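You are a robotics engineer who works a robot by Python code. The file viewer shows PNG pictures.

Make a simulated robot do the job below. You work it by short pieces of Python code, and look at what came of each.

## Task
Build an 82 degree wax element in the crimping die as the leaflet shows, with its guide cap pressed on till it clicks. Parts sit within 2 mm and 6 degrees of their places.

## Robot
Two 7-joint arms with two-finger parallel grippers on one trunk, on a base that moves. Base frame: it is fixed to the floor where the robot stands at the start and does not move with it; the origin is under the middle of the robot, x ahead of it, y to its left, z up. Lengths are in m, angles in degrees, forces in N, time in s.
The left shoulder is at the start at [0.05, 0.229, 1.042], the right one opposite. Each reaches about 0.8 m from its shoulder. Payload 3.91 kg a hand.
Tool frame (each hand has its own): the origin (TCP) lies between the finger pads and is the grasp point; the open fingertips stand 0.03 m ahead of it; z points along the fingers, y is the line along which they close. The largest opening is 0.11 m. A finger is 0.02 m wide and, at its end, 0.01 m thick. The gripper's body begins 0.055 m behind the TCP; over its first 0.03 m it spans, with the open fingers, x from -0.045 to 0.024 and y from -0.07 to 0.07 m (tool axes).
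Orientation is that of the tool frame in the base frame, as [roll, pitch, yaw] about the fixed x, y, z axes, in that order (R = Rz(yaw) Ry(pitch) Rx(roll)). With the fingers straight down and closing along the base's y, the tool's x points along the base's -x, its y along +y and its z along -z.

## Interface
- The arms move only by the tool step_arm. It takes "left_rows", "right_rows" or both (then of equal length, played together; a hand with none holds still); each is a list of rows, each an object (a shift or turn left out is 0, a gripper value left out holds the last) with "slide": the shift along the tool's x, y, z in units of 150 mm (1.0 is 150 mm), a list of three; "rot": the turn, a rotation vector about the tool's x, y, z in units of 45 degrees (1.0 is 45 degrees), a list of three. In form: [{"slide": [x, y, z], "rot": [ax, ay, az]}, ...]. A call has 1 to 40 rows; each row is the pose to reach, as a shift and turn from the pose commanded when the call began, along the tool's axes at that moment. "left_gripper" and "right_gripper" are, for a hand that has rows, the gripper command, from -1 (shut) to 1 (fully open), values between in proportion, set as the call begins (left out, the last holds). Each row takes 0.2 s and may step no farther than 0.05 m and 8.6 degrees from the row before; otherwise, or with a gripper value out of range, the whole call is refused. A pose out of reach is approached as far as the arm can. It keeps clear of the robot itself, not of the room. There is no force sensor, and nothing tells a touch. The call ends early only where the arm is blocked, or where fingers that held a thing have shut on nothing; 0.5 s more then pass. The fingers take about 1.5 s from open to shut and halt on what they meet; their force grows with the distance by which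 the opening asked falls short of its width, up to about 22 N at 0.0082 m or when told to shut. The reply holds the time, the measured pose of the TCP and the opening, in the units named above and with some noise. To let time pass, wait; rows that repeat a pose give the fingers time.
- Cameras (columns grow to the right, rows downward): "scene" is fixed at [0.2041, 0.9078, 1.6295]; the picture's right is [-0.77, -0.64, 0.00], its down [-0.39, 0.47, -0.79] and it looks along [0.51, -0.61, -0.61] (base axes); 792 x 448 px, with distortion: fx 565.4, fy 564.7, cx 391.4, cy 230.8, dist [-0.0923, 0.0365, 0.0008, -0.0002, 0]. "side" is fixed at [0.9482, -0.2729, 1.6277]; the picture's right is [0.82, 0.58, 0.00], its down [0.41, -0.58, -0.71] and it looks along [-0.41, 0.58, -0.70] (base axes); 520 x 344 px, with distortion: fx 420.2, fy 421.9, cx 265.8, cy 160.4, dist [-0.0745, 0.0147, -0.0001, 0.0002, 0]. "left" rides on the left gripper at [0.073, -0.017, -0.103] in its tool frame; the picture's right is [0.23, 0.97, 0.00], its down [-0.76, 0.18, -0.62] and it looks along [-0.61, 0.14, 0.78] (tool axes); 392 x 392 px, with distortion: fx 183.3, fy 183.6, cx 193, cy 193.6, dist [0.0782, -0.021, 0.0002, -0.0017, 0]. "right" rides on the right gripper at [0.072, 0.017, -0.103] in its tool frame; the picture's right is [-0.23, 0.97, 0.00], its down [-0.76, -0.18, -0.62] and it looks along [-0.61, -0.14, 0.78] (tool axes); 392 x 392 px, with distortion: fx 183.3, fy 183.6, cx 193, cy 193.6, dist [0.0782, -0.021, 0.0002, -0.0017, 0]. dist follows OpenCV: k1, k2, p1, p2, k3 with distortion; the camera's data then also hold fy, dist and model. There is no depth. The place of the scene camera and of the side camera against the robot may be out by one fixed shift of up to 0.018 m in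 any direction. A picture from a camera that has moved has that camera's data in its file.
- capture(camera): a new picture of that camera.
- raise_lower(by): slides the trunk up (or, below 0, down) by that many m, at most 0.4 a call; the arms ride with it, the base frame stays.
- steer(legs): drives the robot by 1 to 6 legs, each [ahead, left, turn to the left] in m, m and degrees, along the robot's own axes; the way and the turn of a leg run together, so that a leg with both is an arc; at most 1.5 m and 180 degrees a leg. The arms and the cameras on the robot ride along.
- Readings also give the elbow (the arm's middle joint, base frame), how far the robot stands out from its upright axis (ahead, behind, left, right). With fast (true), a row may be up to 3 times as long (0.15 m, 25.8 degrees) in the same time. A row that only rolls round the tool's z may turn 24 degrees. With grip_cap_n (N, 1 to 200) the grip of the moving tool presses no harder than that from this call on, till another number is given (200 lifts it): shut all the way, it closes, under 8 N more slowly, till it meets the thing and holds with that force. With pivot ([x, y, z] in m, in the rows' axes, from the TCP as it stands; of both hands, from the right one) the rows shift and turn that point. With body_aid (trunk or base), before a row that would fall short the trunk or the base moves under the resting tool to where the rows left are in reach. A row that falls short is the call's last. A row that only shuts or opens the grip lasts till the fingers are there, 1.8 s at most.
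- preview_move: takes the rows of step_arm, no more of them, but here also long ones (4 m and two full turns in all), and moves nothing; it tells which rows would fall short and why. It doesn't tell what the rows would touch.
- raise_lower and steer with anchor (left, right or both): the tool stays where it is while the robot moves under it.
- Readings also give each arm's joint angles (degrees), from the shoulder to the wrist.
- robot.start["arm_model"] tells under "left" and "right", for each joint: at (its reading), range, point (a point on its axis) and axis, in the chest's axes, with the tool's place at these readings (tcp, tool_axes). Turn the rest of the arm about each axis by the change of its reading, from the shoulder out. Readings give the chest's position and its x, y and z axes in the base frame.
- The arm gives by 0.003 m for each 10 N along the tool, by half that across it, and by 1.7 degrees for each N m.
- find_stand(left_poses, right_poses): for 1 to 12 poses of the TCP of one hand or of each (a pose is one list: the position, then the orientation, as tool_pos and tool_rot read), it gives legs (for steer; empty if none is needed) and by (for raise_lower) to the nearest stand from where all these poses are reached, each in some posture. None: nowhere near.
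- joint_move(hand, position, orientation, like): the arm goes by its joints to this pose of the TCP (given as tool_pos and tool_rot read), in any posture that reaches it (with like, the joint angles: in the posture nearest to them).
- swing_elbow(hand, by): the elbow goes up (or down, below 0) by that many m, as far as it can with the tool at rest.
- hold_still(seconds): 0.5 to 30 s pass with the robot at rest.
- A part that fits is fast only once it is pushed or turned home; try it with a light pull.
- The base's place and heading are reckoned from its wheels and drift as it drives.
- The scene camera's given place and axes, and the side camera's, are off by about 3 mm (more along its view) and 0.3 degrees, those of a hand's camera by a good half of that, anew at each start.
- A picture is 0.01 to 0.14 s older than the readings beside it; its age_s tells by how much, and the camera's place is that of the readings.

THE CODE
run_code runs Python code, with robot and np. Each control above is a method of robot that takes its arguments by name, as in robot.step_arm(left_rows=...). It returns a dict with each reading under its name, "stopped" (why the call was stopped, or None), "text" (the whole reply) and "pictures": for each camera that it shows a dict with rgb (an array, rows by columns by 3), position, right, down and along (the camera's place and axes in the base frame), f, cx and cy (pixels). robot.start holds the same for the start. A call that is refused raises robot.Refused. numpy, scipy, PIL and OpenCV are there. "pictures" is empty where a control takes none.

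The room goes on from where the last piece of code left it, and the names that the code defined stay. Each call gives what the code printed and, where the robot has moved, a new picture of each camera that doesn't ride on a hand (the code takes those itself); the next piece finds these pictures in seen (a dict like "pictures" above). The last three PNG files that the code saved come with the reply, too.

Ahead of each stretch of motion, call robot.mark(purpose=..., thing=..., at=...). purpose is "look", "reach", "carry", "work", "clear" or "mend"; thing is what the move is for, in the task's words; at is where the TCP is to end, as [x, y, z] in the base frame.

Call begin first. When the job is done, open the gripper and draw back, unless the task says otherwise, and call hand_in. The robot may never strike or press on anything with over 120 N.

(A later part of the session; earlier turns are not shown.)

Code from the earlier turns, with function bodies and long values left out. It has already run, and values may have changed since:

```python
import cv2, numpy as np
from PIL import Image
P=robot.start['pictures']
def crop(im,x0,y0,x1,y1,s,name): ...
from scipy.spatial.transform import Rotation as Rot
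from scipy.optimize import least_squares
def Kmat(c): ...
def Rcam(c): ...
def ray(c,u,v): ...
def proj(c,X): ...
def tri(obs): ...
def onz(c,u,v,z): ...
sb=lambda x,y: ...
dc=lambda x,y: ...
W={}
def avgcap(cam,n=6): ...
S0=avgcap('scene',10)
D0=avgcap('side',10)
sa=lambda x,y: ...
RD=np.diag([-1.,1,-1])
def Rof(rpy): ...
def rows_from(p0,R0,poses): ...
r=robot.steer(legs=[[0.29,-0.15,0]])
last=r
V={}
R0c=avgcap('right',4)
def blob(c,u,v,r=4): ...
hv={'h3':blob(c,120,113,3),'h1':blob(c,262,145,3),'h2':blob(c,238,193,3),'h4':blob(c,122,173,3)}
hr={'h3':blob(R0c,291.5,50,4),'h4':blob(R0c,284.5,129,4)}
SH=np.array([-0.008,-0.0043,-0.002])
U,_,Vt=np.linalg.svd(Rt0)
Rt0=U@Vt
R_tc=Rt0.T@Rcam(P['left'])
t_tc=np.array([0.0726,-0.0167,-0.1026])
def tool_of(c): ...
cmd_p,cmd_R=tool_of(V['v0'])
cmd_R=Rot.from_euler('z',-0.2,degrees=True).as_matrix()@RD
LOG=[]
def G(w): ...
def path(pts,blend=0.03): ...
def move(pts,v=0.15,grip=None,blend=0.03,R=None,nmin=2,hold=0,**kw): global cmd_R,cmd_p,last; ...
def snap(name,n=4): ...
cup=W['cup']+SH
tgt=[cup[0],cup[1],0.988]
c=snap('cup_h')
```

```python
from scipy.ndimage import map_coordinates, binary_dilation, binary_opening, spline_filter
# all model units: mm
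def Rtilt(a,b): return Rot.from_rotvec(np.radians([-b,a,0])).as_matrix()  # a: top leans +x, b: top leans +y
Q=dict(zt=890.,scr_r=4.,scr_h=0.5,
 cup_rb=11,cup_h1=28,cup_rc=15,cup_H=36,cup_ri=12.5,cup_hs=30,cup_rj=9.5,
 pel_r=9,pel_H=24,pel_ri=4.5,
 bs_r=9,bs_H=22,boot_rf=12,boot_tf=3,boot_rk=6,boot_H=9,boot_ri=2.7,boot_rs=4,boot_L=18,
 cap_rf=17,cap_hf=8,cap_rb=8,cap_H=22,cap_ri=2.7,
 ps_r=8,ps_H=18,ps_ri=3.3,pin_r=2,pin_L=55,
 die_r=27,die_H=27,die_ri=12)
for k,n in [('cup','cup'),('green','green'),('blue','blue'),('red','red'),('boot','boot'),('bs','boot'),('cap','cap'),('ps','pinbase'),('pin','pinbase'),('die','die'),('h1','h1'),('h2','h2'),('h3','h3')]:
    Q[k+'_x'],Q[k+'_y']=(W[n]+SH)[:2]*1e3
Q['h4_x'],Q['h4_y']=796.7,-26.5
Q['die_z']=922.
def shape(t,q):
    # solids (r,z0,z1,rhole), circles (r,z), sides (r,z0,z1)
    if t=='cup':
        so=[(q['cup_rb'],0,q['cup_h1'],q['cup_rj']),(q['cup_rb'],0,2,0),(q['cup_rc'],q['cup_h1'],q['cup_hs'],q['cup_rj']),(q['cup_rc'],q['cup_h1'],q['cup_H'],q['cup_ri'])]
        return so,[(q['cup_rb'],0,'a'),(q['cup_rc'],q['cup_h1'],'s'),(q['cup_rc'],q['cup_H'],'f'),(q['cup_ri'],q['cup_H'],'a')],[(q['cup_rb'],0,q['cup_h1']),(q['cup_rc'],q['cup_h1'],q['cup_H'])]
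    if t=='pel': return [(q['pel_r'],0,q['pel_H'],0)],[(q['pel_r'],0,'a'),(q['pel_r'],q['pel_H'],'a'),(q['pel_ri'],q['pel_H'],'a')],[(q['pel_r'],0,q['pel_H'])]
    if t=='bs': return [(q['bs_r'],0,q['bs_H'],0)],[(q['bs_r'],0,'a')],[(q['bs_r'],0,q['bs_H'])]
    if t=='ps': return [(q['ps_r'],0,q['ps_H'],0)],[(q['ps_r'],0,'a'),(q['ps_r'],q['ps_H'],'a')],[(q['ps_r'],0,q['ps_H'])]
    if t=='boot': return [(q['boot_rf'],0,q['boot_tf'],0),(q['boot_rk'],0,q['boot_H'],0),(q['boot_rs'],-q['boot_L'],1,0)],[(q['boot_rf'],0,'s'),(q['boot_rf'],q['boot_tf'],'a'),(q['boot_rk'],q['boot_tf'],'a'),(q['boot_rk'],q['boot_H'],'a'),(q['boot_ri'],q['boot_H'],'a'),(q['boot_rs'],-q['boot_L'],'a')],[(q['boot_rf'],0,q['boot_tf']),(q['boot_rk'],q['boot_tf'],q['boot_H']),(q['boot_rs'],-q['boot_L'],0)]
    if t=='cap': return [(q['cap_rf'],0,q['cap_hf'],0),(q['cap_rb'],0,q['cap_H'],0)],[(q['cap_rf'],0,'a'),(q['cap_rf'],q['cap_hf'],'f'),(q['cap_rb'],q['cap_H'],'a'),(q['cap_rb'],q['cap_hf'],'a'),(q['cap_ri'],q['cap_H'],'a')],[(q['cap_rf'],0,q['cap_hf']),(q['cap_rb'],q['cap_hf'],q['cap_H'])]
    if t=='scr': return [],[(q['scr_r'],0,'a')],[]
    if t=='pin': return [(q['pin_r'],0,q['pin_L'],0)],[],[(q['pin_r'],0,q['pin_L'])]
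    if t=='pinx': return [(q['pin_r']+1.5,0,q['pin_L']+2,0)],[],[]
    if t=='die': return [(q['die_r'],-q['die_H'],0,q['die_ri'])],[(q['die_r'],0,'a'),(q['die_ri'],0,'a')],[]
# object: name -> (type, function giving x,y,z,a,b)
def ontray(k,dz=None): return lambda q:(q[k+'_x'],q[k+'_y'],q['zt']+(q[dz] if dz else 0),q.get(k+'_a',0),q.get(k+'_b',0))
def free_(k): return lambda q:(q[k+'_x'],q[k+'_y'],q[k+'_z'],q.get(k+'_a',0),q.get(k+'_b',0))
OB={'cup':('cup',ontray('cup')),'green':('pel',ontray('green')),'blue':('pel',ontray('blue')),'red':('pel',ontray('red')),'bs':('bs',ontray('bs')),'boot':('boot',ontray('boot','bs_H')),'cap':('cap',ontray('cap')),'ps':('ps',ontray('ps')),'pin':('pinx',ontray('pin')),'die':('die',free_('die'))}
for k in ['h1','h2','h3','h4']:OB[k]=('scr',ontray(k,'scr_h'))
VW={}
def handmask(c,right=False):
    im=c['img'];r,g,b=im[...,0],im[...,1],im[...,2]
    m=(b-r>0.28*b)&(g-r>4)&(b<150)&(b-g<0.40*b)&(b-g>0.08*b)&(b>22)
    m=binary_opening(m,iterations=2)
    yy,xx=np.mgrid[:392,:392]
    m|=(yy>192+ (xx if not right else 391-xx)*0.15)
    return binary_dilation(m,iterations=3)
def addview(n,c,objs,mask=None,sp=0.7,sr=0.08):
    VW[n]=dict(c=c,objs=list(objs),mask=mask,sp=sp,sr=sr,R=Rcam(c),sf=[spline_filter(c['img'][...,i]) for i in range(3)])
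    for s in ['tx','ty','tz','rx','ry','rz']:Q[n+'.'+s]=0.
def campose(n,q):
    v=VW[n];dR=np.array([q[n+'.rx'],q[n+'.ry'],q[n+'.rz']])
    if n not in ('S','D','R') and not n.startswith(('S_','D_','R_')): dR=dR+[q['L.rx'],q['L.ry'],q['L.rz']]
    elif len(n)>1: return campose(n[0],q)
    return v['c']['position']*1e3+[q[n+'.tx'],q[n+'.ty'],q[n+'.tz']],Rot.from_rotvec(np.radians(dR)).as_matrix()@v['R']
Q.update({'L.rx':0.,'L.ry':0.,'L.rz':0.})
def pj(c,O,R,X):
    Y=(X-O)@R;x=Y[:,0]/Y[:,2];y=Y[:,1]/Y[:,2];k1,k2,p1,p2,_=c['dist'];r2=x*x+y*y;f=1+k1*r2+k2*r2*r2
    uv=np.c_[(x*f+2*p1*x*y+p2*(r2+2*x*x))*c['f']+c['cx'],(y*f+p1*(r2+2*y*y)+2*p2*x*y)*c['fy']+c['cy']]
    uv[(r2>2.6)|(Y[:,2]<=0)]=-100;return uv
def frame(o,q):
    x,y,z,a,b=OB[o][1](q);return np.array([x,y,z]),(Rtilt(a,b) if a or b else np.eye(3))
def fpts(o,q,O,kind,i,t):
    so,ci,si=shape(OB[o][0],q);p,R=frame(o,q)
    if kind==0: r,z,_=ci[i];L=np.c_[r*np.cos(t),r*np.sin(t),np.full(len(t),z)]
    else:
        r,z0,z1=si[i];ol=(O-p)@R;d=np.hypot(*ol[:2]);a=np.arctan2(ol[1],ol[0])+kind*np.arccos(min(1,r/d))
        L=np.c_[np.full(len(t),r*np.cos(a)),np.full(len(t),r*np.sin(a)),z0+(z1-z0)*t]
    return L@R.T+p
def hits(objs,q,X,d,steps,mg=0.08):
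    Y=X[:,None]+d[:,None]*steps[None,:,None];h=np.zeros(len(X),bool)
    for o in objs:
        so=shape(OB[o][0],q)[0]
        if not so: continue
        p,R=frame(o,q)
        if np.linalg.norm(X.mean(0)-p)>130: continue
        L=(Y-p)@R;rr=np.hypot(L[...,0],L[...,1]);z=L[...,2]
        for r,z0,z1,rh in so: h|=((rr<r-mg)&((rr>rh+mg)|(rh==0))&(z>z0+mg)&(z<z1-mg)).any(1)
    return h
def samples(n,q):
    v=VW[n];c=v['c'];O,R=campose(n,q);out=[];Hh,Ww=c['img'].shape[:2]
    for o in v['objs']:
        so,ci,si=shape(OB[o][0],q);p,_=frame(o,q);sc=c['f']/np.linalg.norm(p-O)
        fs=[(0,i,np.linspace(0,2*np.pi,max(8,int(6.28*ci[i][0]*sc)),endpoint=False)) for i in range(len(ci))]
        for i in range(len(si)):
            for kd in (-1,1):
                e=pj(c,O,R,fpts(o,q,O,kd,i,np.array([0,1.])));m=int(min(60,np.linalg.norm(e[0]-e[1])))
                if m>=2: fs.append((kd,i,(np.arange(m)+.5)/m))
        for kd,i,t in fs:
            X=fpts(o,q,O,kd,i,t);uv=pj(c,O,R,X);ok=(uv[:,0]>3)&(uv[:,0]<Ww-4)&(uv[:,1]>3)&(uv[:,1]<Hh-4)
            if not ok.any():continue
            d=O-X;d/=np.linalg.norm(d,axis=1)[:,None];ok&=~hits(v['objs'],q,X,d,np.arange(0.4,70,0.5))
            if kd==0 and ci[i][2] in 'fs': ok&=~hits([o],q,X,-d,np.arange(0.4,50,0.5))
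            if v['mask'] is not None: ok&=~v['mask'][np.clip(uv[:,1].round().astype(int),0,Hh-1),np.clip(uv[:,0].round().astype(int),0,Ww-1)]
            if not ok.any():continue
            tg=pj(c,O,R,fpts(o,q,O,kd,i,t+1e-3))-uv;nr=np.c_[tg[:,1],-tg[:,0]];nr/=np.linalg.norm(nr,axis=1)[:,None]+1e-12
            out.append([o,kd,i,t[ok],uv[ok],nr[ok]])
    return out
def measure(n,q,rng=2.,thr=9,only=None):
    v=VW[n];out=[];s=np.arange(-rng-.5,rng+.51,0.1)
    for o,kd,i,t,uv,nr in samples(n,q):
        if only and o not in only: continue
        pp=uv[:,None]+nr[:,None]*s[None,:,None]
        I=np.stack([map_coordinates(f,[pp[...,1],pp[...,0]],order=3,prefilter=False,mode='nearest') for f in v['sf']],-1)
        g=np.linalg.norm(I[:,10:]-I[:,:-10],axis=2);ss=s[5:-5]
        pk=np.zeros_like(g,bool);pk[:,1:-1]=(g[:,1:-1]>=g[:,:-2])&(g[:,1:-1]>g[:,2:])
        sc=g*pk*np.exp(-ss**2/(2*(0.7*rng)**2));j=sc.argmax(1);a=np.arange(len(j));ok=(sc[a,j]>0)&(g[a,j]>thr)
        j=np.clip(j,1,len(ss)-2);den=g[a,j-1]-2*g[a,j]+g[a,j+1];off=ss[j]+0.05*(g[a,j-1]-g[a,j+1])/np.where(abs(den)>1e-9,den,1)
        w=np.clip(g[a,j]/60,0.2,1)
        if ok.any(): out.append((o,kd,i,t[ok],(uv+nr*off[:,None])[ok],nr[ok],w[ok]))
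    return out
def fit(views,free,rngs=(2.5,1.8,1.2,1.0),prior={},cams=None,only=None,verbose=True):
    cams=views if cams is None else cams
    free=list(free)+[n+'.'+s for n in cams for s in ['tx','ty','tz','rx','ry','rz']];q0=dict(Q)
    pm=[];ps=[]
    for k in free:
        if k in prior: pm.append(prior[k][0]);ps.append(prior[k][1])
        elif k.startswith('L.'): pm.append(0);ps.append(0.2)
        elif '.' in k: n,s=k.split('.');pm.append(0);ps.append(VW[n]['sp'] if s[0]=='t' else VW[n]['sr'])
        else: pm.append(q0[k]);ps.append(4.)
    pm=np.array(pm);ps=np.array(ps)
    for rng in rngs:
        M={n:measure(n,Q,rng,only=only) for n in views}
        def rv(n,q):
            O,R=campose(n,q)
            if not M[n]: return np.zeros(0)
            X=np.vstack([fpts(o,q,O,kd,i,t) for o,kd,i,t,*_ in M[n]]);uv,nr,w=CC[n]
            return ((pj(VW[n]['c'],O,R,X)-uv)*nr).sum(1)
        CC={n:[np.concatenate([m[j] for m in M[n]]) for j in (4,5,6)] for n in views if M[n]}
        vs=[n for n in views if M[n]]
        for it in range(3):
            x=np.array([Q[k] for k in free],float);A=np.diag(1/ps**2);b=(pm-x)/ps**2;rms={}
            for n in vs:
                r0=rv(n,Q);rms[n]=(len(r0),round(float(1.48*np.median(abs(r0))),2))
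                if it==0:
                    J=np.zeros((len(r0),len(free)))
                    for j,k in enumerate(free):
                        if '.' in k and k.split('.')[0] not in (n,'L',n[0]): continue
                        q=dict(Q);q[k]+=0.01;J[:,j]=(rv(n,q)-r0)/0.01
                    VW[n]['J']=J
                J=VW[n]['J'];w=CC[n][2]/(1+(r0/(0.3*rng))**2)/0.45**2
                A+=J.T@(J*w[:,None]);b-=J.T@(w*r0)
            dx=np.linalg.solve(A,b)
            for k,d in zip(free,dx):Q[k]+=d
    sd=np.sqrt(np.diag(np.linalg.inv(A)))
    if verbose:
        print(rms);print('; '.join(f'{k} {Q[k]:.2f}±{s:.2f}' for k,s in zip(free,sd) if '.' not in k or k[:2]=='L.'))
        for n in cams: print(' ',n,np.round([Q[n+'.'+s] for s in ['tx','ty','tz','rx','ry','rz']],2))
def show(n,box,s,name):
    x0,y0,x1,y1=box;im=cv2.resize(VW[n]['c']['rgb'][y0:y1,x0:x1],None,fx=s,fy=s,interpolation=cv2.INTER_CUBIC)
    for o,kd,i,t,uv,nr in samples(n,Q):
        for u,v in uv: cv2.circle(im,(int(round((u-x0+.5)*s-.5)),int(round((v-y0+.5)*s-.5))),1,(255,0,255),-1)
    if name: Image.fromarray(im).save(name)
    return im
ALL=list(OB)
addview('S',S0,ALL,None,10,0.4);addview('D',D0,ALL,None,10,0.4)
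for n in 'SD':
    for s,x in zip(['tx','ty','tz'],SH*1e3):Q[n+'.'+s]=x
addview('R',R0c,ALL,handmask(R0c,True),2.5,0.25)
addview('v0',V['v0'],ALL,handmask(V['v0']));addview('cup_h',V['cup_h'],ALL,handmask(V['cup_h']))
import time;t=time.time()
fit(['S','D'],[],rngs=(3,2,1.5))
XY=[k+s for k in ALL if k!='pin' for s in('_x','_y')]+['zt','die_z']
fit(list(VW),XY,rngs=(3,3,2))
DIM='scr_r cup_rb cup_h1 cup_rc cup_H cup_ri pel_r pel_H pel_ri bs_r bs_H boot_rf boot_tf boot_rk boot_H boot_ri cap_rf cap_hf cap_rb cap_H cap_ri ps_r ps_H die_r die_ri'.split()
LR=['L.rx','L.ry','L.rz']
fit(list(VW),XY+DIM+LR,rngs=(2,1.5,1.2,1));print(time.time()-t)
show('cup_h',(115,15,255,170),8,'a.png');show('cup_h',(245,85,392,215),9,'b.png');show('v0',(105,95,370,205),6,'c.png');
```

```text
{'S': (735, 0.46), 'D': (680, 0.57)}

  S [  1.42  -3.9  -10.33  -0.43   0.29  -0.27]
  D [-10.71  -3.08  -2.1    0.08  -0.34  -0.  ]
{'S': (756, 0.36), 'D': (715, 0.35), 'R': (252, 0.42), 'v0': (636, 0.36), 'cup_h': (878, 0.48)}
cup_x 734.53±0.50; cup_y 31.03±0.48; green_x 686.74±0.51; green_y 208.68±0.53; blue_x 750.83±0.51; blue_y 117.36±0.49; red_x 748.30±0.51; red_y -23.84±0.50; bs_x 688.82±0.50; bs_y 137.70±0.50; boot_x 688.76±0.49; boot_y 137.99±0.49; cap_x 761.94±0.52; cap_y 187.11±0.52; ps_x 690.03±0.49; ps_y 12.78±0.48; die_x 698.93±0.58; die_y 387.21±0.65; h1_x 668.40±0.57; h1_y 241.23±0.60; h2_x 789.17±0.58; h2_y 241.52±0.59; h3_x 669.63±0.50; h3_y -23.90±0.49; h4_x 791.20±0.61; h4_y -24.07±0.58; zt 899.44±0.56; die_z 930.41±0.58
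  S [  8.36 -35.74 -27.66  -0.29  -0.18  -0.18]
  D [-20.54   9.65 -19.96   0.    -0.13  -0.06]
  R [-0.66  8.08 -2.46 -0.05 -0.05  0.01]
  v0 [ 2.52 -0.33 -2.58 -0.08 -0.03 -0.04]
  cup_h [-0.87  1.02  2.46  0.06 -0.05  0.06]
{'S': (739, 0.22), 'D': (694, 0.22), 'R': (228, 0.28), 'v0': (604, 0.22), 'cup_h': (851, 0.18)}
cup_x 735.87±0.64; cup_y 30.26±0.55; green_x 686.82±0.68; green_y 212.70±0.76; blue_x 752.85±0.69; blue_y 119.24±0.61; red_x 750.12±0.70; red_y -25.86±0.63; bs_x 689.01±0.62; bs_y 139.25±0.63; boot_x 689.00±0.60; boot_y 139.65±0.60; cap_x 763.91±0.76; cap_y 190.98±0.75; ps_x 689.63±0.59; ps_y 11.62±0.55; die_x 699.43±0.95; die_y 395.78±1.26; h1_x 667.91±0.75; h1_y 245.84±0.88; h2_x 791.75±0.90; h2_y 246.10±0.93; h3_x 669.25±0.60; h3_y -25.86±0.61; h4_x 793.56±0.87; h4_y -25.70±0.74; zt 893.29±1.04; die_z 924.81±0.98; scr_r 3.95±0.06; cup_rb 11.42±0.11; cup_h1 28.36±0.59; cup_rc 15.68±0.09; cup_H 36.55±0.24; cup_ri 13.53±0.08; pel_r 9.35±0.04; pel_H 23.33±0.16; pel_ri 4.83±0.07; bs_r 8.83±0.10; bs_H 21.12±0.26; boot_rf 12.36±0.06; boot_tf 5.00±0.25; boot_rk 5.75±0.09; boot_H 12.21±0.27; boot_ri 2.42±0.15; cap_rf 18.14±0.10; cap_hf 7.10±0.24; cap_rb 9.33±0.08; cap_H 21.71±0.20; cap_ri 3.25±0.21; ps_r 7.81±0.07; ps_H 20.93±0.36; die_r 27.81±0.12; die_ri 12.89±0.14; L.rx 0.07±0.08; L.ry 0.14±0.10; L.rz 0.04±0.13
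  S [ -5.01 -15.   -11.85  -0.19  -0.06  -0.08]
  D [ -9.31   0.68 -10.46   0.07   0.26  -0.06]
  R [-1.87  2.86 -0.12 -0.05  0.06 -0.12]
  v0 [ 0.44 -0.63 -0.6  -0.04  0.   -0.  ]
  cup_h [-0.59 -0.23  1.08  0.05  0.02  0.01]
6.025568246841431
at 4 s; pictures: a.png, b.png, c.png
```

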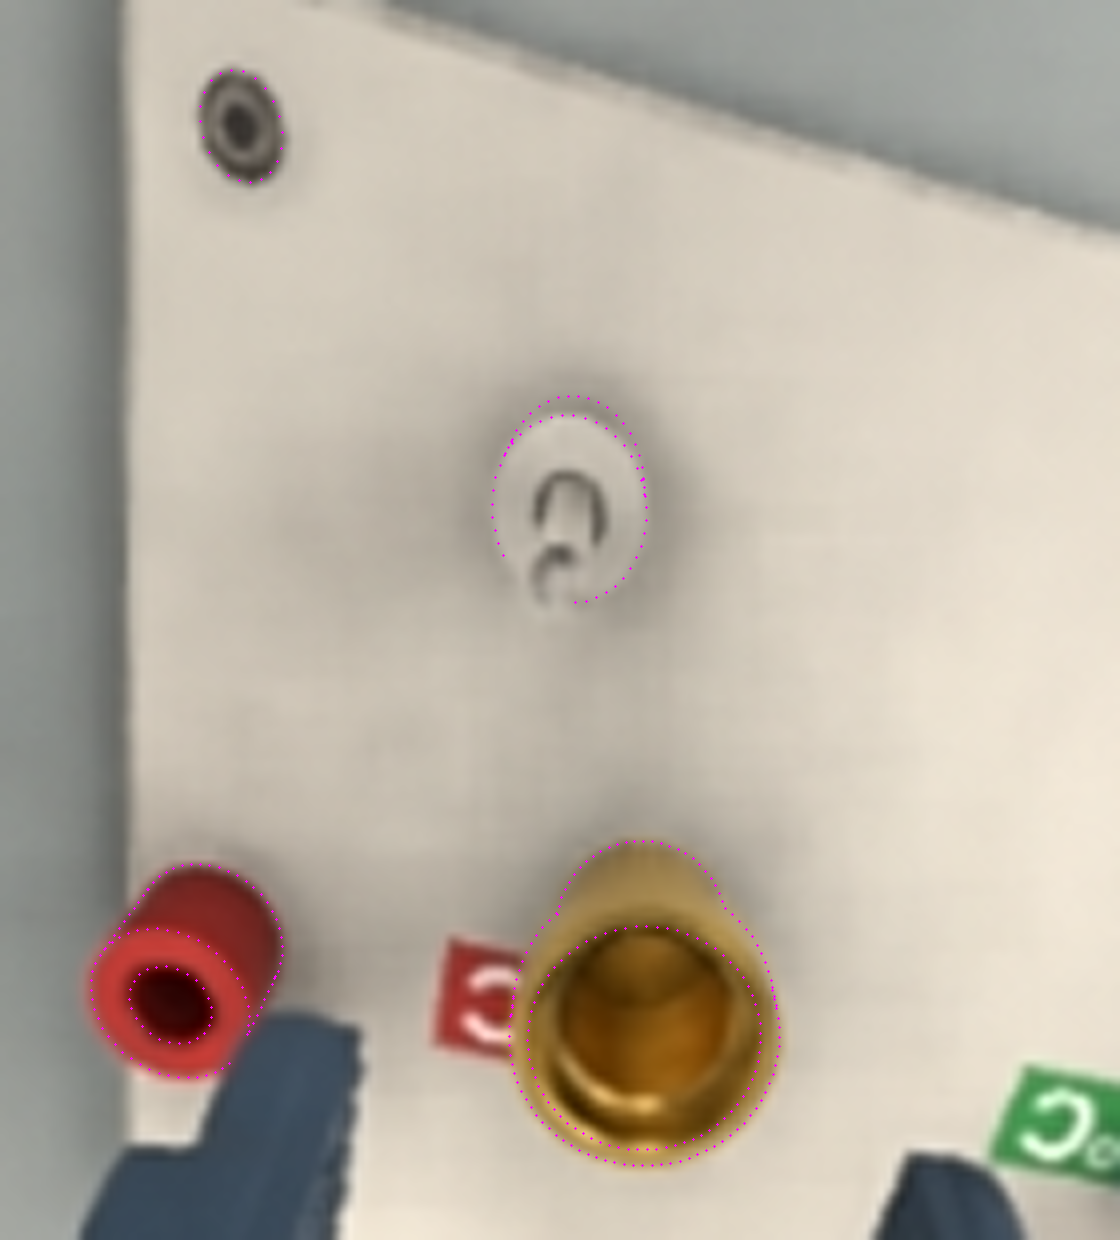

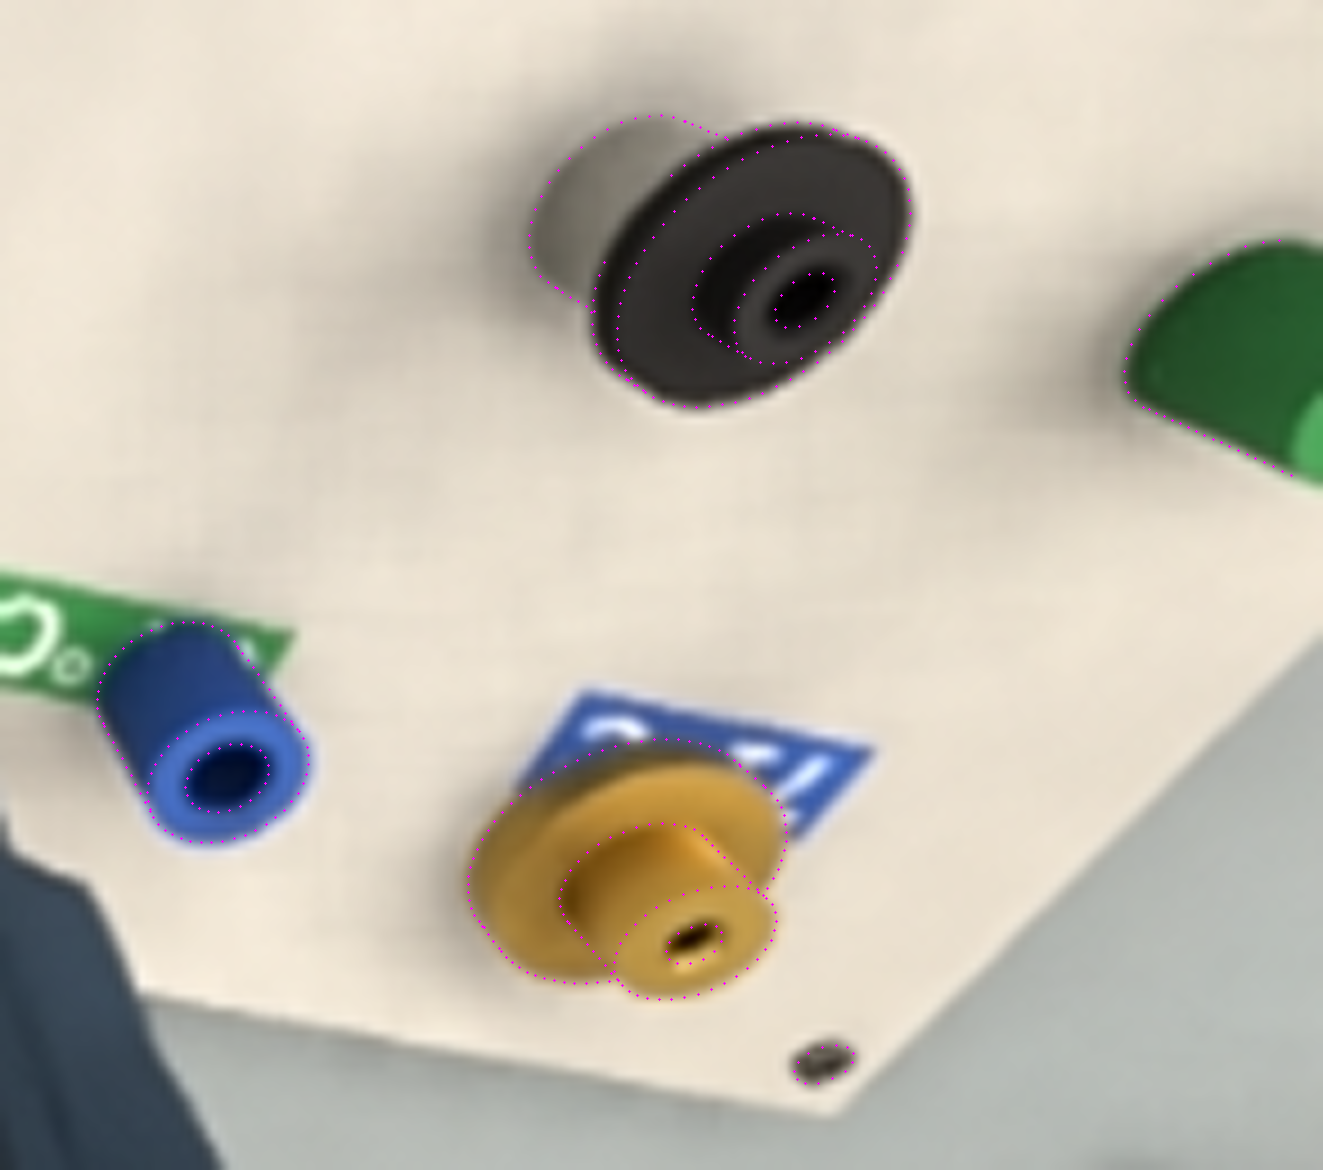

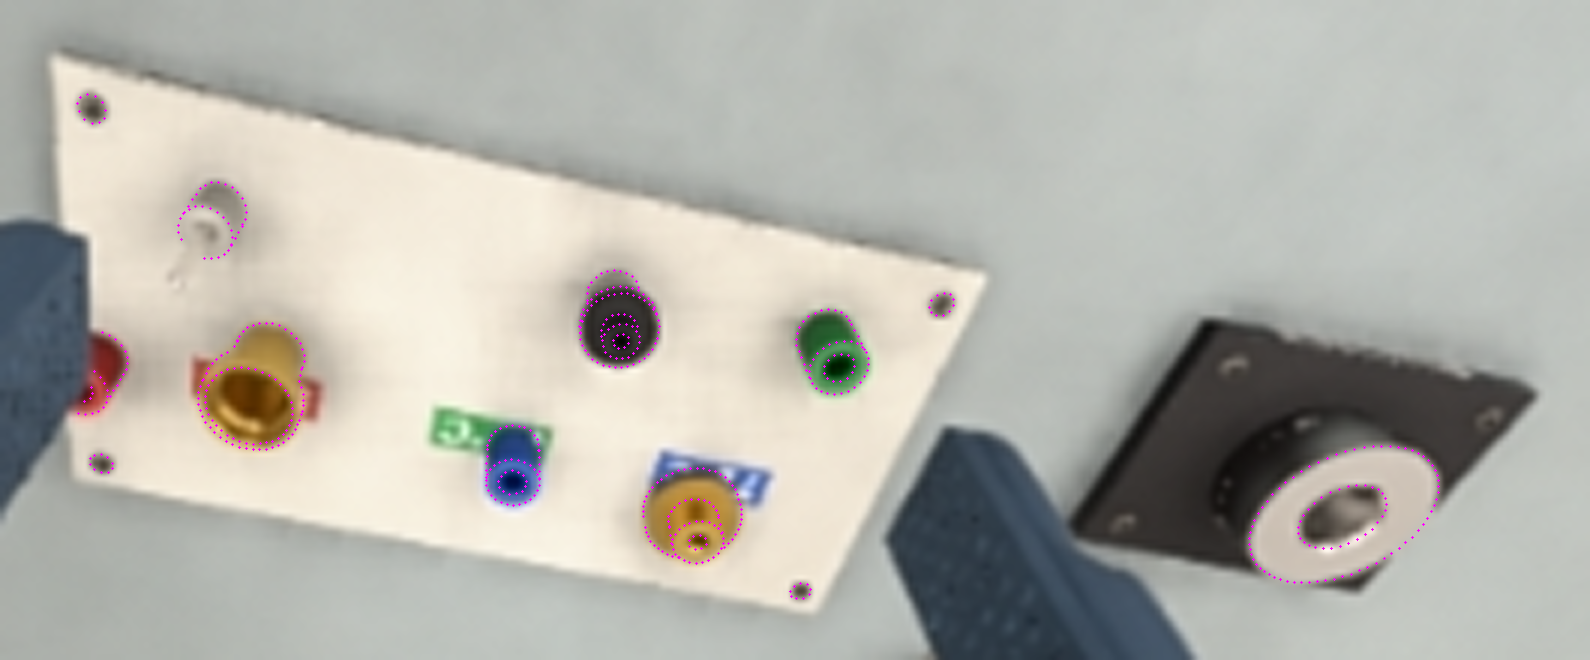

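```python
EB={'L':0.1,'S':0.1,'D':0.1,'R':0.1}
def measure(n,q,rng=2.,thr=9,only=None):
    v=VW[n];out=[];s=np.arange(-rng-.5,rng+.51,0.1)
    eb=EB[n[0]] if (n in 'SDR' or n[:2] in('S_','D_','R_')) else EB['L']
    for o,kd,i,t,uv,nr in samples(n,q):
        if only and o not in only: continue
        pp=uv[:,None]+nr[:,None]*s[None,:,None]
        I=np.stack([map_coordinates(f,[pp[...,1],pp[...,0]],order=3,prefilter=False,mode='nearest') for f in v['sf']],-1)
        dI=I[:,10:]-I[:,:-10];g=np.linalg.norm(dI,axis=2);ss=s[5:-5]
        pk=np.zeros_like(g,bool);pk[:,1:-1]=(g[:,1:-1]>=g[:,:-2])&(g[:,1:-1]>g[:,2:])
        sc=g*pk*np.exp(-ss**2/(2*(0.7*rng)**2));j=sc.argmax(1);a=np.arange(len(j));ok=(sc[a,j]>0)&(g[a,j]>thr)
        j=np.clip(j,1,len(ss)-2);den=g[a,j-1]-2*g[a,j]+g[a,j+1];off=ss[j]+0.05*(g[a,j-1]-g[a,j+1])/np.where(abs(den)>1e-9,den,1)
        off=off-eb*dI[a,j].sum(1)/(1.732*g[a,j]+1e-9)
        w=np.clip(g[a,j]/60,0.2,1)
        if ok.any(): out.append((o,kd,i,t[ok],(uv+nr*off[:,None])[ok],nr[ok],w[ok]))
    return out
PR={n+'.'+s:(x,4.) for n in 'SD' for s,x in zip(['tx','ty','tz'],[-8,-5,-3])}
for e in (0.0,0.2,0.1):
    for k in EB:EB[k]=e
    print('EB',e);fit(list(VW),XY+DIM+LR,rngs=(1.2,1,1),prior=PR)
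def toolproj(c,X): return pj(c,t_tc*1e3,R_tc,np.atleast_2d(np.array(X,float)))
def fing(c,gap,s=14,hw=22):
    ims=[]
    for sg in(-1,1):
        pts_=np.array([[10,sg*gap/2,0],[10,sg*gap/2,30],[-10,sg*gap/2,30],[-10,sg*gap/2,0],[10,sg*(gap/2+10),30]]);uv=toolproj(c,pts_)
        x0,y0=(uv[1]+[-hw,-hw+10]).astype(int);im=cv2.resize(c['rgb'][y0:y0+2*hw,x0:x0+2*hw],None,fx=s,fy=s,interpolation=cv2.INTER_CUBIC)
        q=((uv-[x0,y0]+.5)*s-.5).round().astype(int)
        for a,b in[(0,1),(1,2),(2,3),(1,4)]:cv2.line(im,tuple(map(int,q[a])),tuple(map(int,q[b])),(255,0,255),1)
        ims.append(im);print(x0,y0)
    return np.hstack(ims)
Image.fromarray(np.vstack([fing(P['left'],110),fing(V['cup_h'],52.1)])).save('a.png')
```

```text
EB 0.0
{'S': (731, 0.22), 'D': (698, 0.22), 'R': (226, 0.28), 'v0': (601, 0.21), 'cup_h': (855, 0.18)}
cup_x 736.95±0.61; cup_y 30.39±0.55; green_x 687.48±0.65; green_y 214.65±0.67; blue_x 754.12±0.64; blue_y 120.28±0.58; red_x 751.31±0.65; red_y -26.21±0.61; bs_x 689.66±0.60; bs_y 140.48±0.59; boot_x 689.65±0.58; boot_y 140.86±0.56; cap_x 765.30±0.69; cap_y 192.74±0.67; ps_x 690.26±0.58; ps_y 11.63±0.54; die_x 700.28±0.88; die_y 399.55±1.01; h1_x 668.40±0.73; h1_y 248.13±0.77; h2_x 793.45±0.81; h2_y 248.43±0.82; h3_x 669.68±0.59; h3_y -26.20±0.59; h4_x 795.13±0.80; h4_y -25.96±0.72; zt 890.63±0.89; die_z 922.53±0.85; scr_r 3.99±0.06; cup_rb 11.51±0.11; cup_h1 28.57±0.59; cup_rc 15.82±0.08; cup_H 37.08±0.23; cup_ri 13.72±0.07; pel_r 9.44±0.04; pel_H 23.56±0.15; pel_ri 4.88±0.07; bs_r 8.90±0.10; bs_H 21.33±0.26; boot_rf 12.46±0.06; boot_tf 5.10±0.25; boot_rk 5.79±0.09; boot_H 12.32±0.27; boot_ri 2.46±0.15; cap_rf 18.33±0.09; cap_hf 7.13±0.25; cap_rb 9.41±0.08; cap_H 21.97±0.20; cap_ri 3.51±0.19; ps_r 7.88±0.07; ps_H 21.14±0.36; die_r 28.11±0.10;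 die_ri 13.12±0.14; L.rx 0.10±0.08; L.ry 0.15±0.10; L.rz 0.04±0.12
  S [-8.91 -6.49 -6.3  -0.15 -0.02 -0.07]
  D [-7.52 -2.42 -5.84  0.09  0.17 -0.08]
  R [-2.02  1.38  0.79 -0.08  0.04 -0.13]
  v0 [-0.05 -0.34 -0.04 -0.01  0.01  0.01]
  cup_h [-0.17 -0.25  0.31  0.03  0.01 -0.01]
EB 0.2
{'S': (713, 0.3), 'D': (671, 0.22), 'R': (217, 0.31), 'v0': (600, 0.27), 'cup_h': (836, 0.23)}
cup_x 737.11±0.61; cup_y 30.69±0.55; green_x 687.83±0.65; green_y 215.13±0.67; blue_x 754.50±0.64; blue_y 120.70±0.59; red_x 751.66±0.65; red_y -25.89±0.61; bs_x 690.02±0.61; bs_y 140.80±0.59; boot_x 689.98±0.59; boot_y 141.23±0.57; cap_x 765.70±0.70; cap_y 193.35±0.68; ps_x 690.44±0.58; ps_y 11.93±0.55; die_x 700.71±0.88; die_y 400.42±1.02; h1_x 668.75±0.74; h1_y 248.70±0.79; h2_x 793.85±0.82; h2_y 248.94±0.83; h3_x 669.87±0.60; h3_y -25.95±0.59; h4_x 795.34±0.82; h4_y -25.63±0.74; zt 890.64±0.89; die_z 922.12±0.85; scr_r 3.66±0.07; cup_rb 11.19±0.11; cup_h1 28.98±0.58; cup_rc 15.64±0.09; cup_H 36.99±0.24; cup_ri 13.34±0.07; pel_r 9.28±0.04; pel_H 22.95±0.16; pel_ri 4.57±0.07; bs_r 8.69±0.10; bs_H 21.35±0.28; boot_rf 12.32±0.06; boot_tf 4.83±0.27; boot_rk 5.62±0.09; boot_H 11.63±0.28; boot_ri 2.35±0.14; cap_rf 18.12±0.10; cap_hf 6.89±0.26; cap_rb 9.35±0.09; cap_H 21.31±0.21; cap_ri 2.68±0.21; ps_r 7.78±0.07; ps_H 20.10±0.37; die_r 28.56±0.11; die_ri 12.43±0.15; L.rx 0.15±0.08; L.ry 0.13±0.10; L.rz 0.04±0.12
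  S [-10.49  -4.67  -4.05  -0.1   -0.06  -0.08]
  D [-7.56 -1.8  -4.27  0.02  0.12 -0.1 ]
  R [-1.99  1.11  1.27 -0.04  0.05 -0.18]
  v0 [-0.02 -0.22 -0.07 -0.02  0.01  0.01]
  cup_h [ 0.12 -0.15  0.06  0.05  0.01 -0.  ]
EB 0.1
{'S': (720, 0.25), 'D': (679, 0.2), 'R': (219, 0.29), 'v0': (602, 0.24), 'cup_h': (845, 0.21)}
cup_x 737.28±0.61; cup_y 30.73±0.55; green_x 687.92±0.65; green_y 215.34±0.67; blue_x 754.67±0.64; blue_y 120.80±0.59; red_x 751.83±0.65; red_y -25.95±0.61; bs_x 690.12±0.61; bs_y 140.97±0.59; boot_x 690.08±0.59; boot_y 141.38±0.57; cap_x 765.89±0.70; cap_y 193.46±0.67; ps_x 690.62±0.58; ps_y 11.94±0.54; die_x 700.75±0.88; die_y 400.72±1.01; h1_x 668.83±0.74; h1_y 248.90±0.78; h2_x 794.08±0.82; h2_y 249.19±0.82; h3_x 670.03±0.60; h3_y -25.96±0.59; h4_x 795.62±0.81; h4_y -25.68±0.73; zt 890.23±0.89; die_z 921.91±0.85; scr_r 3.85±0.06; cup_rb 11.32±0.11; cup_h1 29.02±0.57; cup_rc 15.81±0.08; cup_H 37.01±0.23; cup_ri 13.43±0.07; pel_r 9.37±0.04; pel_H 23.27±0.15; pel_ri 4.73±0.07; bs_r 8.81±0.10; bs_H 21.38±0.27; boot_rf 12.41±0.06; boot_tf 4.95±0.26; boot_rk 5.67±0.09; boot_H 11.88±0.27; boot_ri 2.46±0.14; cap_rf 18.25±0.09; cap_hf 7.06±0.25; cap_rb 9.41±0.09; cap_H 21.63±0.20; cap_ri 2.94±0.22; ps_r 7.86±0.07; ps_H 20.67±0.36; die_r 28.36±0.11; die_ri 12.67±0.14; L.rx 0.14±0.08; L.ry 0.13±0.10; L.rz 0.05±0.12
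  S [-10.32  -4.08  -4.75  -0.13  -0.06  -0.08]
  D [-6.97 -2.5  -4.74  0.07  0.15 -0.1 ]
  R [-1.78  1.05  0.92 -0.04  0.05 -0.15]
  v0 [-0.03 -0.16 -0.02 -0.01  0.01  0.02]
  cup_h [ 0.15 -0.07  0.07  0.03  0.01 -0.01]
100 124
238 154
140 133
205 147
at 4 s; pictures: a.png
```

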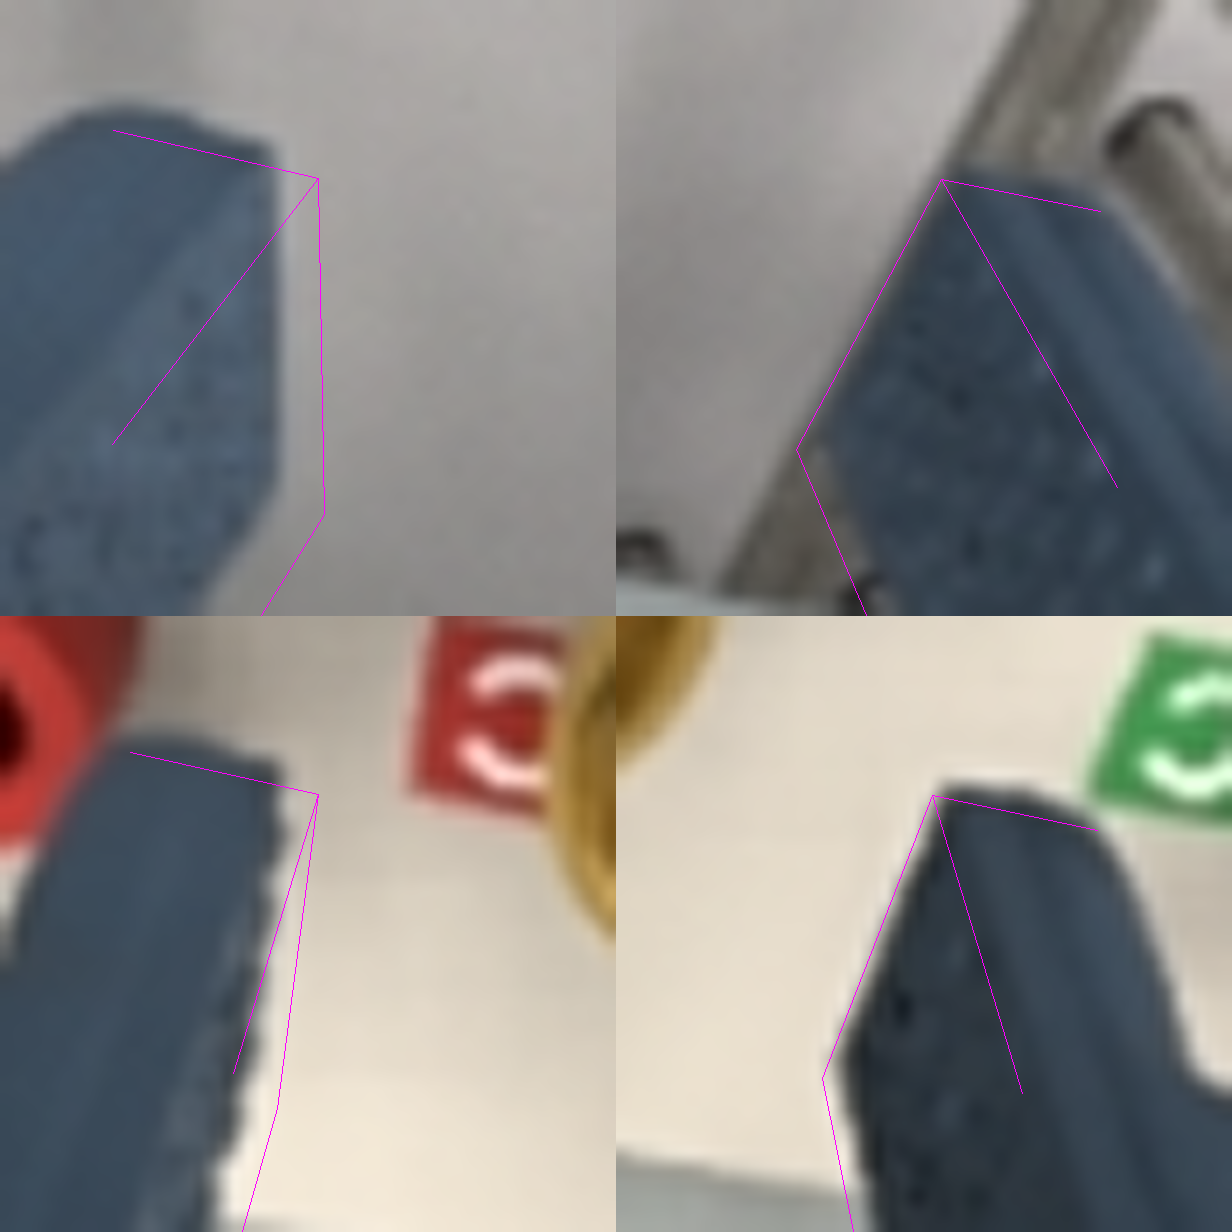

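```python
EB.update(L=0,S=0,R=0,D=0.1)
fit(list(VW),XY+DIM+LR,rngs=(1.2,1,1),prior=PR)
ob=[(110,-1,1,275,147,100,124),(110,-1,-1,278,488,100,124),(110,1,1,955-616,168,238,154),(110,1,-1,818-616,425,238,154),(52.1,-1,1,279,763-616,140,133),(52.1,1,1,947-616,786-616,205,147),(52.1,1,-1,840-616,1055-616,205,147)]
def f(x): return np.concatenate([toolproj(c,[sx*x[4]+x[0],sg*(g/2+x[3])+x[1],30+x[2]])[0]-[x0+(u+.5)/14-.5,y0+(v+.5)/14-.5] for g,sg,sx,u,v,x0,y0 in ob])
s=least_squares(f,[0,0,0,0,10]);print(s.x,s.fun.round(2))
TIP_c=R_tc.T@(np.array([s.x[0],s.x[1],30+s.x[2]])-t_tc*1e3)   # fingertip centre in camera axes
def tip(n):
    O,R=campose(n,Q);return O+R@TIP_c
print(tip('cup_h'),cmd_p)
```

```text
{'S': (730, 0.23), 'D': (693, 0.21), 'R': (225, 0.26), 'v0': (600, 0.21), 'cup_h': (845, 0.19)}
cup_x 737.43±0.61; cup_y 30.74±0.55; green_x 687.97±0.65; green_y 215.38±0.67; blue_x 754.79±0.64; blue_y 120.80±0.58; red_x 751.94±0.65; red_y -26.07±0.61; bs_x 690.13±0.60; bs_y 141.00±0.59; boot_x 690.12±0.58; boot_y 141.40±0.56; cap_x 765.99±0.70; cap_y 193.49±0.67; ps_x 690.73±0.58; ps_y 11.86±0.54; die_x 700.82±0.88; die_y 400.80±1.01; h1_x 668.86±0.73; h1_y 248.93±0.77; h2_x 794.21±0.82; h2_y 249.33±0.82; h3_x 670.10±0.60; h3_y -26.06±0.59; h4_x 795.84±0.80; h4_y -25.81±0.72; zt 889.95±0.89; die_z 921.77±0.85; scr_r 3.97±0.06; cup_rb 11.48±0.11; cup_h1 28.92±0.59; cup_rc 15.92±0.08; cup_H 36.99±0.23; cup_ri 13.55±0.07; pel_r 9.44±0.04; pel_H 23.51±0.15; pel_ri 4.84±0.07; bs_r 8.90±0.11; bs_H 21.40±0.26; boot_rf 12.49±0.06; boot_tf 5.07±0.25; boot_rk 5.74±0.09; boot_H 12.16±0.27; boot_ri 2.54±0.14; cap_rf 18.37±0.09; cap_hf 7.16±0.25; cap_rb 9.45±0.08; cap_H 21.93±0.20; cap_ri 3.35±0.21; ps_r 7.89±0.07; ps_H 21.05±0.36; die_r 28.22±0.11; die_ri 12.92±0.14; L.rx 0.12±0.08; L.ry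 0.13±0.10; L.rz 0.04±0.12
  S [-9.91 -3.88 -5.16 -0.15 -0.03 -0.08]
  D [-6.92 -2.3  -3.59  0.02  0.11 -0.08]
  R [-1.7   0.96  0.64 -0.04  0.03 -0.13]
  v0 [-0.05 -0.13 -0.03 -0.    0.01  0.01]
  cup_h [ 0.17 -0.06  0.07  0.02  0.01 -0.01]
[ 1.224  -0.8169  0.1699  1.4595  9.6802] [-0.16  0.14  0.29 -0.58  0.18 -0.12 -0.2   0.34 -0.1   0.32  0.05 -0.3
 -0.06  0.22]
[738.829   28.0892 958.2185] [0.7391 0.0304 0.988 ]
at 4 s; pictures: none, as the robot has not moved
```

```python
def cmd_for(n,tipgoal): return V[n]['cmd']+(np.array(tipgoal)-tip(n))/1e3
def grip(g,**kw):
    global last
    r=robot.step_arm(left_rows=[{'slide':[0,0,0]}],left_gripper=g,**kw);last=r
    print('t',r['time'],r['stopped'],'gap',r['left_finger_gap'],r['left_tool_pos']);return r
tgt=cmd_for('cup_h',[Q['cup_x'],Q['cup_y'],Q['zt']+Q['cup_H']-7.5])
robot.mark(purpose="reach",thing="brass cup of the wax element",at=tgt.tolist())
move([tgt],v=0.08)
c=snap('cup_g0');addview('cup_g0',c,ALL,handmask(c))
fit(['cup_g0'],[],rngs=(2,1.5,1))
fit(list(VW),XY+DIM+LR,rngs=(1.2,1),prior=PR)
e=tip('cup_g0')-[Q['cup_x'],Q['cup_y'],Q['zt']+Q['cup_H']];print('tip-cup top',e)
if np.hypot(*e[:2])<1.8:
    grip(-1)
    c=snap('cup_g1')
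Image.fromarray(np.hstack([show('cup_g0',(140,90,260,210),7,None),cv2.resize(c['rgb'][90:210,140:260],None,fx=7,fy=7,interpolation=cv2.INTER_CUBIC)])).save('a.png')
```

```text
t 5.6 stopped None cmd [0.7377 0.0331 0.9492] meas [0.7376, 0.0319, 0.9497] [179.9, 0.1, 180.0] gap 0.0521 
  joints [-48.1, 144.6, 51.7, 101.2, 121.3, -74.9, 50.1] chest [0.2816, -0.1486, 1.0424] []
cup_g0 tool by cam [0.7375 0.0337 0.9507] [ 0.   -0.11  0.04] -cmd mm [-0.18  0.64  1.51]
{'cup_g0': (899, 0.28)}

  cup_g0 [ 0.16 -1.51 -1.32  0.01 -0.   -0.09]
{'S': (732, 0.23), 'D': (699, 0.23), 'R': (226, 0.29), 'v0': (602, 0.23), 'cup_h': (857, 0.18), 'cup_g0': (976, 0.21)}
cup_x 737.30±0.51; cup_y 31.32±0.46; green_x 687.86±0.58; green_y 215.68±0.60; blue_x 754.66±0.55; blue_y 121.30±0.51; red_x 751.82±0.54; red_y -25.39±0.52; bs_x 690.02±0.51; bs_y 141.23±0.50; boot_x 690.04±0.50; boot_y 141.79±0.49; cap_x 765.73±0.61; cap_y 193.75±0.60; ps_x 690.69±0.48; ps_y 12.51±0.44; die_x 700.63±0.83; die_y 400.78±0.94; h1_x 668.74±0.67; h1_y 249.20±0.71; h2_x 793.90±0.73; h2_y 249.51±0.75; h3_x 670.11±0.49; h3_y -25.32±0.49; h4_x 795.65±0.71; h4_y -25.08±0.65; zt 890.86±0.72; die_z 922.72±0.69; scr_r 4.05±0.04; cup_rb 11.50±0.10; cup_h1 28.40±0.46; cup_rc 15.88±0.06; cup_H 37.02±0.20; cup_ri 13.63±0.06; pel_r 9.45±0.03; pel_H 23.48±0.13; pel_ri 4.86±0.05; bs_r 8.80±0.07; bs_H 21.34±0.21; boot_rf 12.50±0.04; boot_tf 5.19±0.15; boot_rk 5.85±0.05; boot_H 12.43±0.16; boot_ri 2.62±0.11; cap_rf 18.33±0.07; cap_hf 7.25±0.18; cap_rb 9.42±0.06; cap_H 22.17±0.15; cap_ri 3.75±0.13; ps_r 7.90±0.05; ps_H 21.04±0.34; die_r 28.17±0.10; die_ri 12.90±0.14; L.rx 0.15±0.07; L.ry 0.11±0.09; L.rz 0.04±0.11
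  S [-9.54 -5.02 -5.35 -0.14 -0.04 -0.06]
  D [-7.13 -1.1  -3.6   0.01  0.12 -0.05]
  R [-1.76  1.81  0.99 -0.03  0.02 -0.14]
  v0 [-0.03  0.13  0.17 -0.    0.    0.04]
  cup_h [0.1  0.49 0.64 0.01 0.01 0.01]
  cup_g0 [ 0.14 -1.04 -0.86  0.01  0.   -0.05]
tip-cup top [-1.0725  0.9153 -8.2714]
t 6.3 None gap 0.0312 [0.7377, 0.032, 0.9496]
cup_g1 tool by cam [0.7376 0.0337 0.9506] [ 0.02 -0.12  0.04] -cmd mm [-0.06  0.63  1.43]
at 6 s; pictures: scene, side, a.png
```

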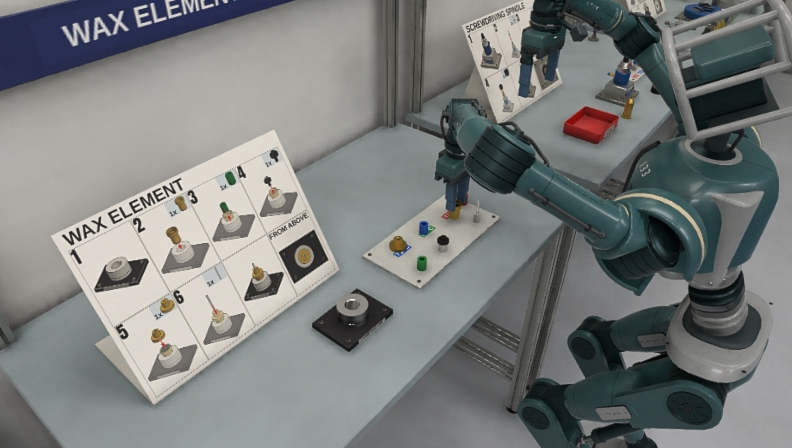

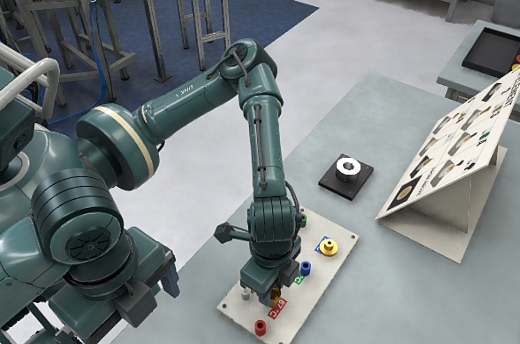

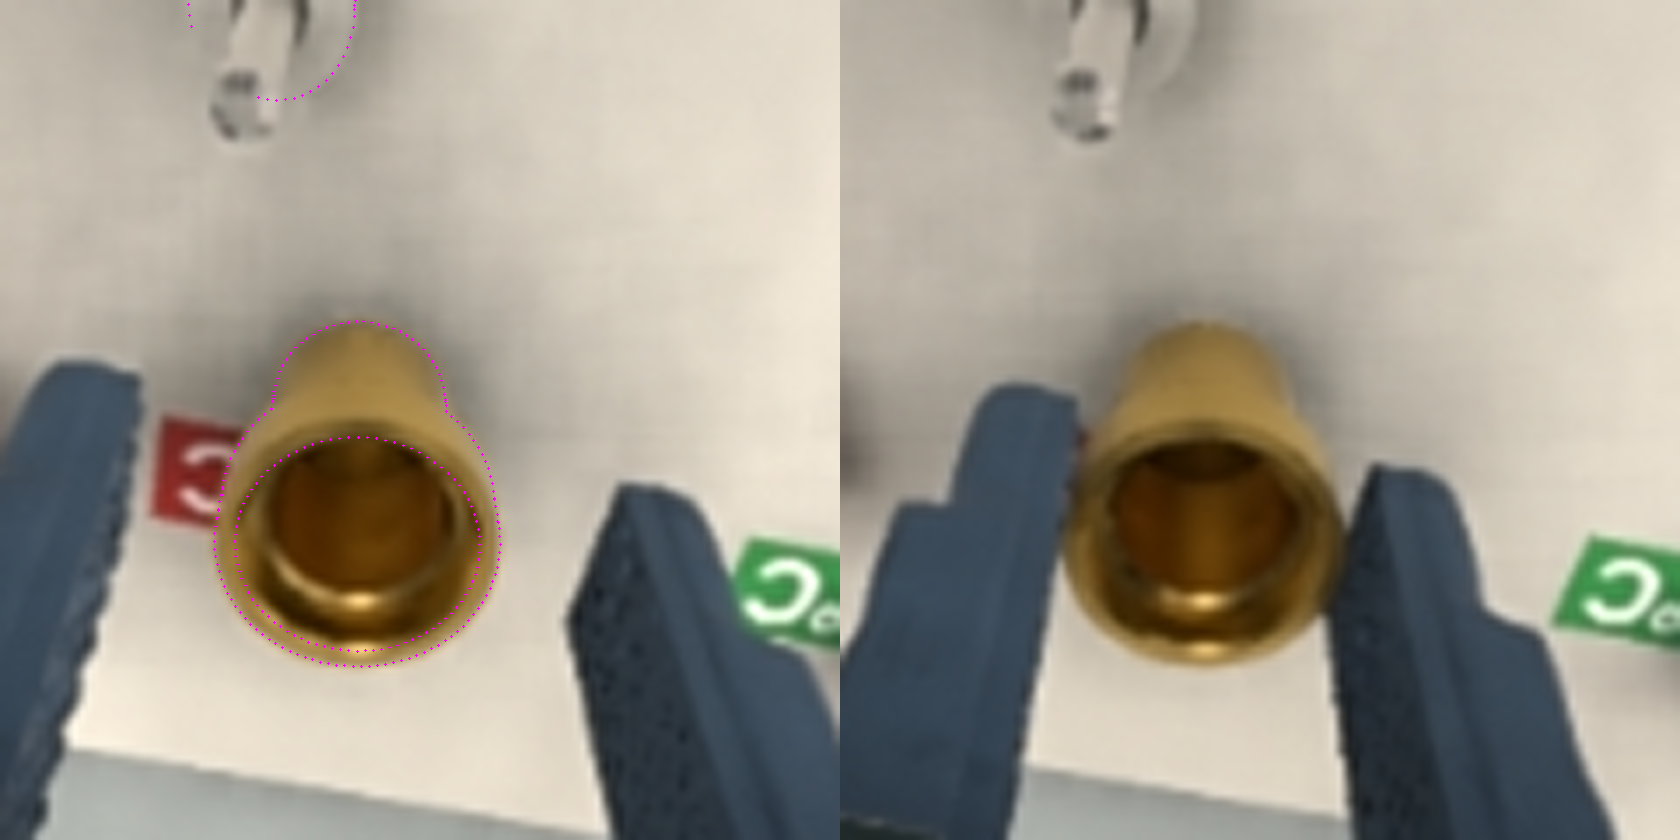

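```python
AM=robot.start['arm_model']['left']
def fk(j):
    T=np.eye(4)
    for a,a0,p,ax in zip(j,AM['at'],AM['point'],AM['axis']):
        ax=np.array(ax)/np.linalg.norm(ax);R=Rot.from_rotvec(ax*np.radians(a-a0)).as_matrix();M=np.eye(4);M[:3,:3]=R;M[:3,3]=p-R@p;T=T@M
    return Rot.from_euler('z',-0.2,degrees=True).apply(T[:3,:3]@AM['tcp']+T[:3,3])+[0.2816,-0.1486,1.0424]
start=cmd_p.copy()
tgt=start+np.array([Q['die_x']-Q['cup_x'],Q['die_y']-Q['cup_y']-0.7,Q['die_z']+9-Q['zt']])/1e3
robot.mark(purpose="carry",thing="brass cup into the crimping die",at=(tgt-[0,0,0.033]).tolist())
move([start+[0,0,0.068],[tgt[0],tgt[1],start[2]+0.068],tgt],v=0.22,blend=[(0.04,0.04),(0.05,0.025)],hold=1)
c=snap('cup_d')
for p,R,r in LOG: print((fk(r['left_joint angles'])-p)*1e3,(np.array(r['left_tool_pos'])-p)*1e3)
crop(c['rgb'],0,0,392,260,4,'a.png');crop(c['rgb'],140,90,260,210,9,'b.png')
```

```text
t 9.6 stopped None cmd [0.701  0.4019 0.9901] meas [0.701, 0.4013, 0.9909] [179.9, 0.1, 179.9] gap 0.0311 
  joints [-32.6, 108.6, 40.0, 75.0, 103.6, -99.4, -2.7] chest [0.2816, -0.1486, 1.0419] []
cup_d tool by cam [0.7019 0.4035 0.9905] [-0.15 -0.02  0.13] -cmd mm [0.86 1.66 0.39]
[ 0.3188 -1.598   1.5318] [ 0.9154 -0.1476  1.    ]
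[-1.1742 -0.4082  0.7433] [-0.0839 -1.1962  0.4813]
[-0.3877  0.6557  2.325 ] [-0.0106 -0.5533  0.8261]
at 10 s; pictures: scene, side, a.png, b.png
```

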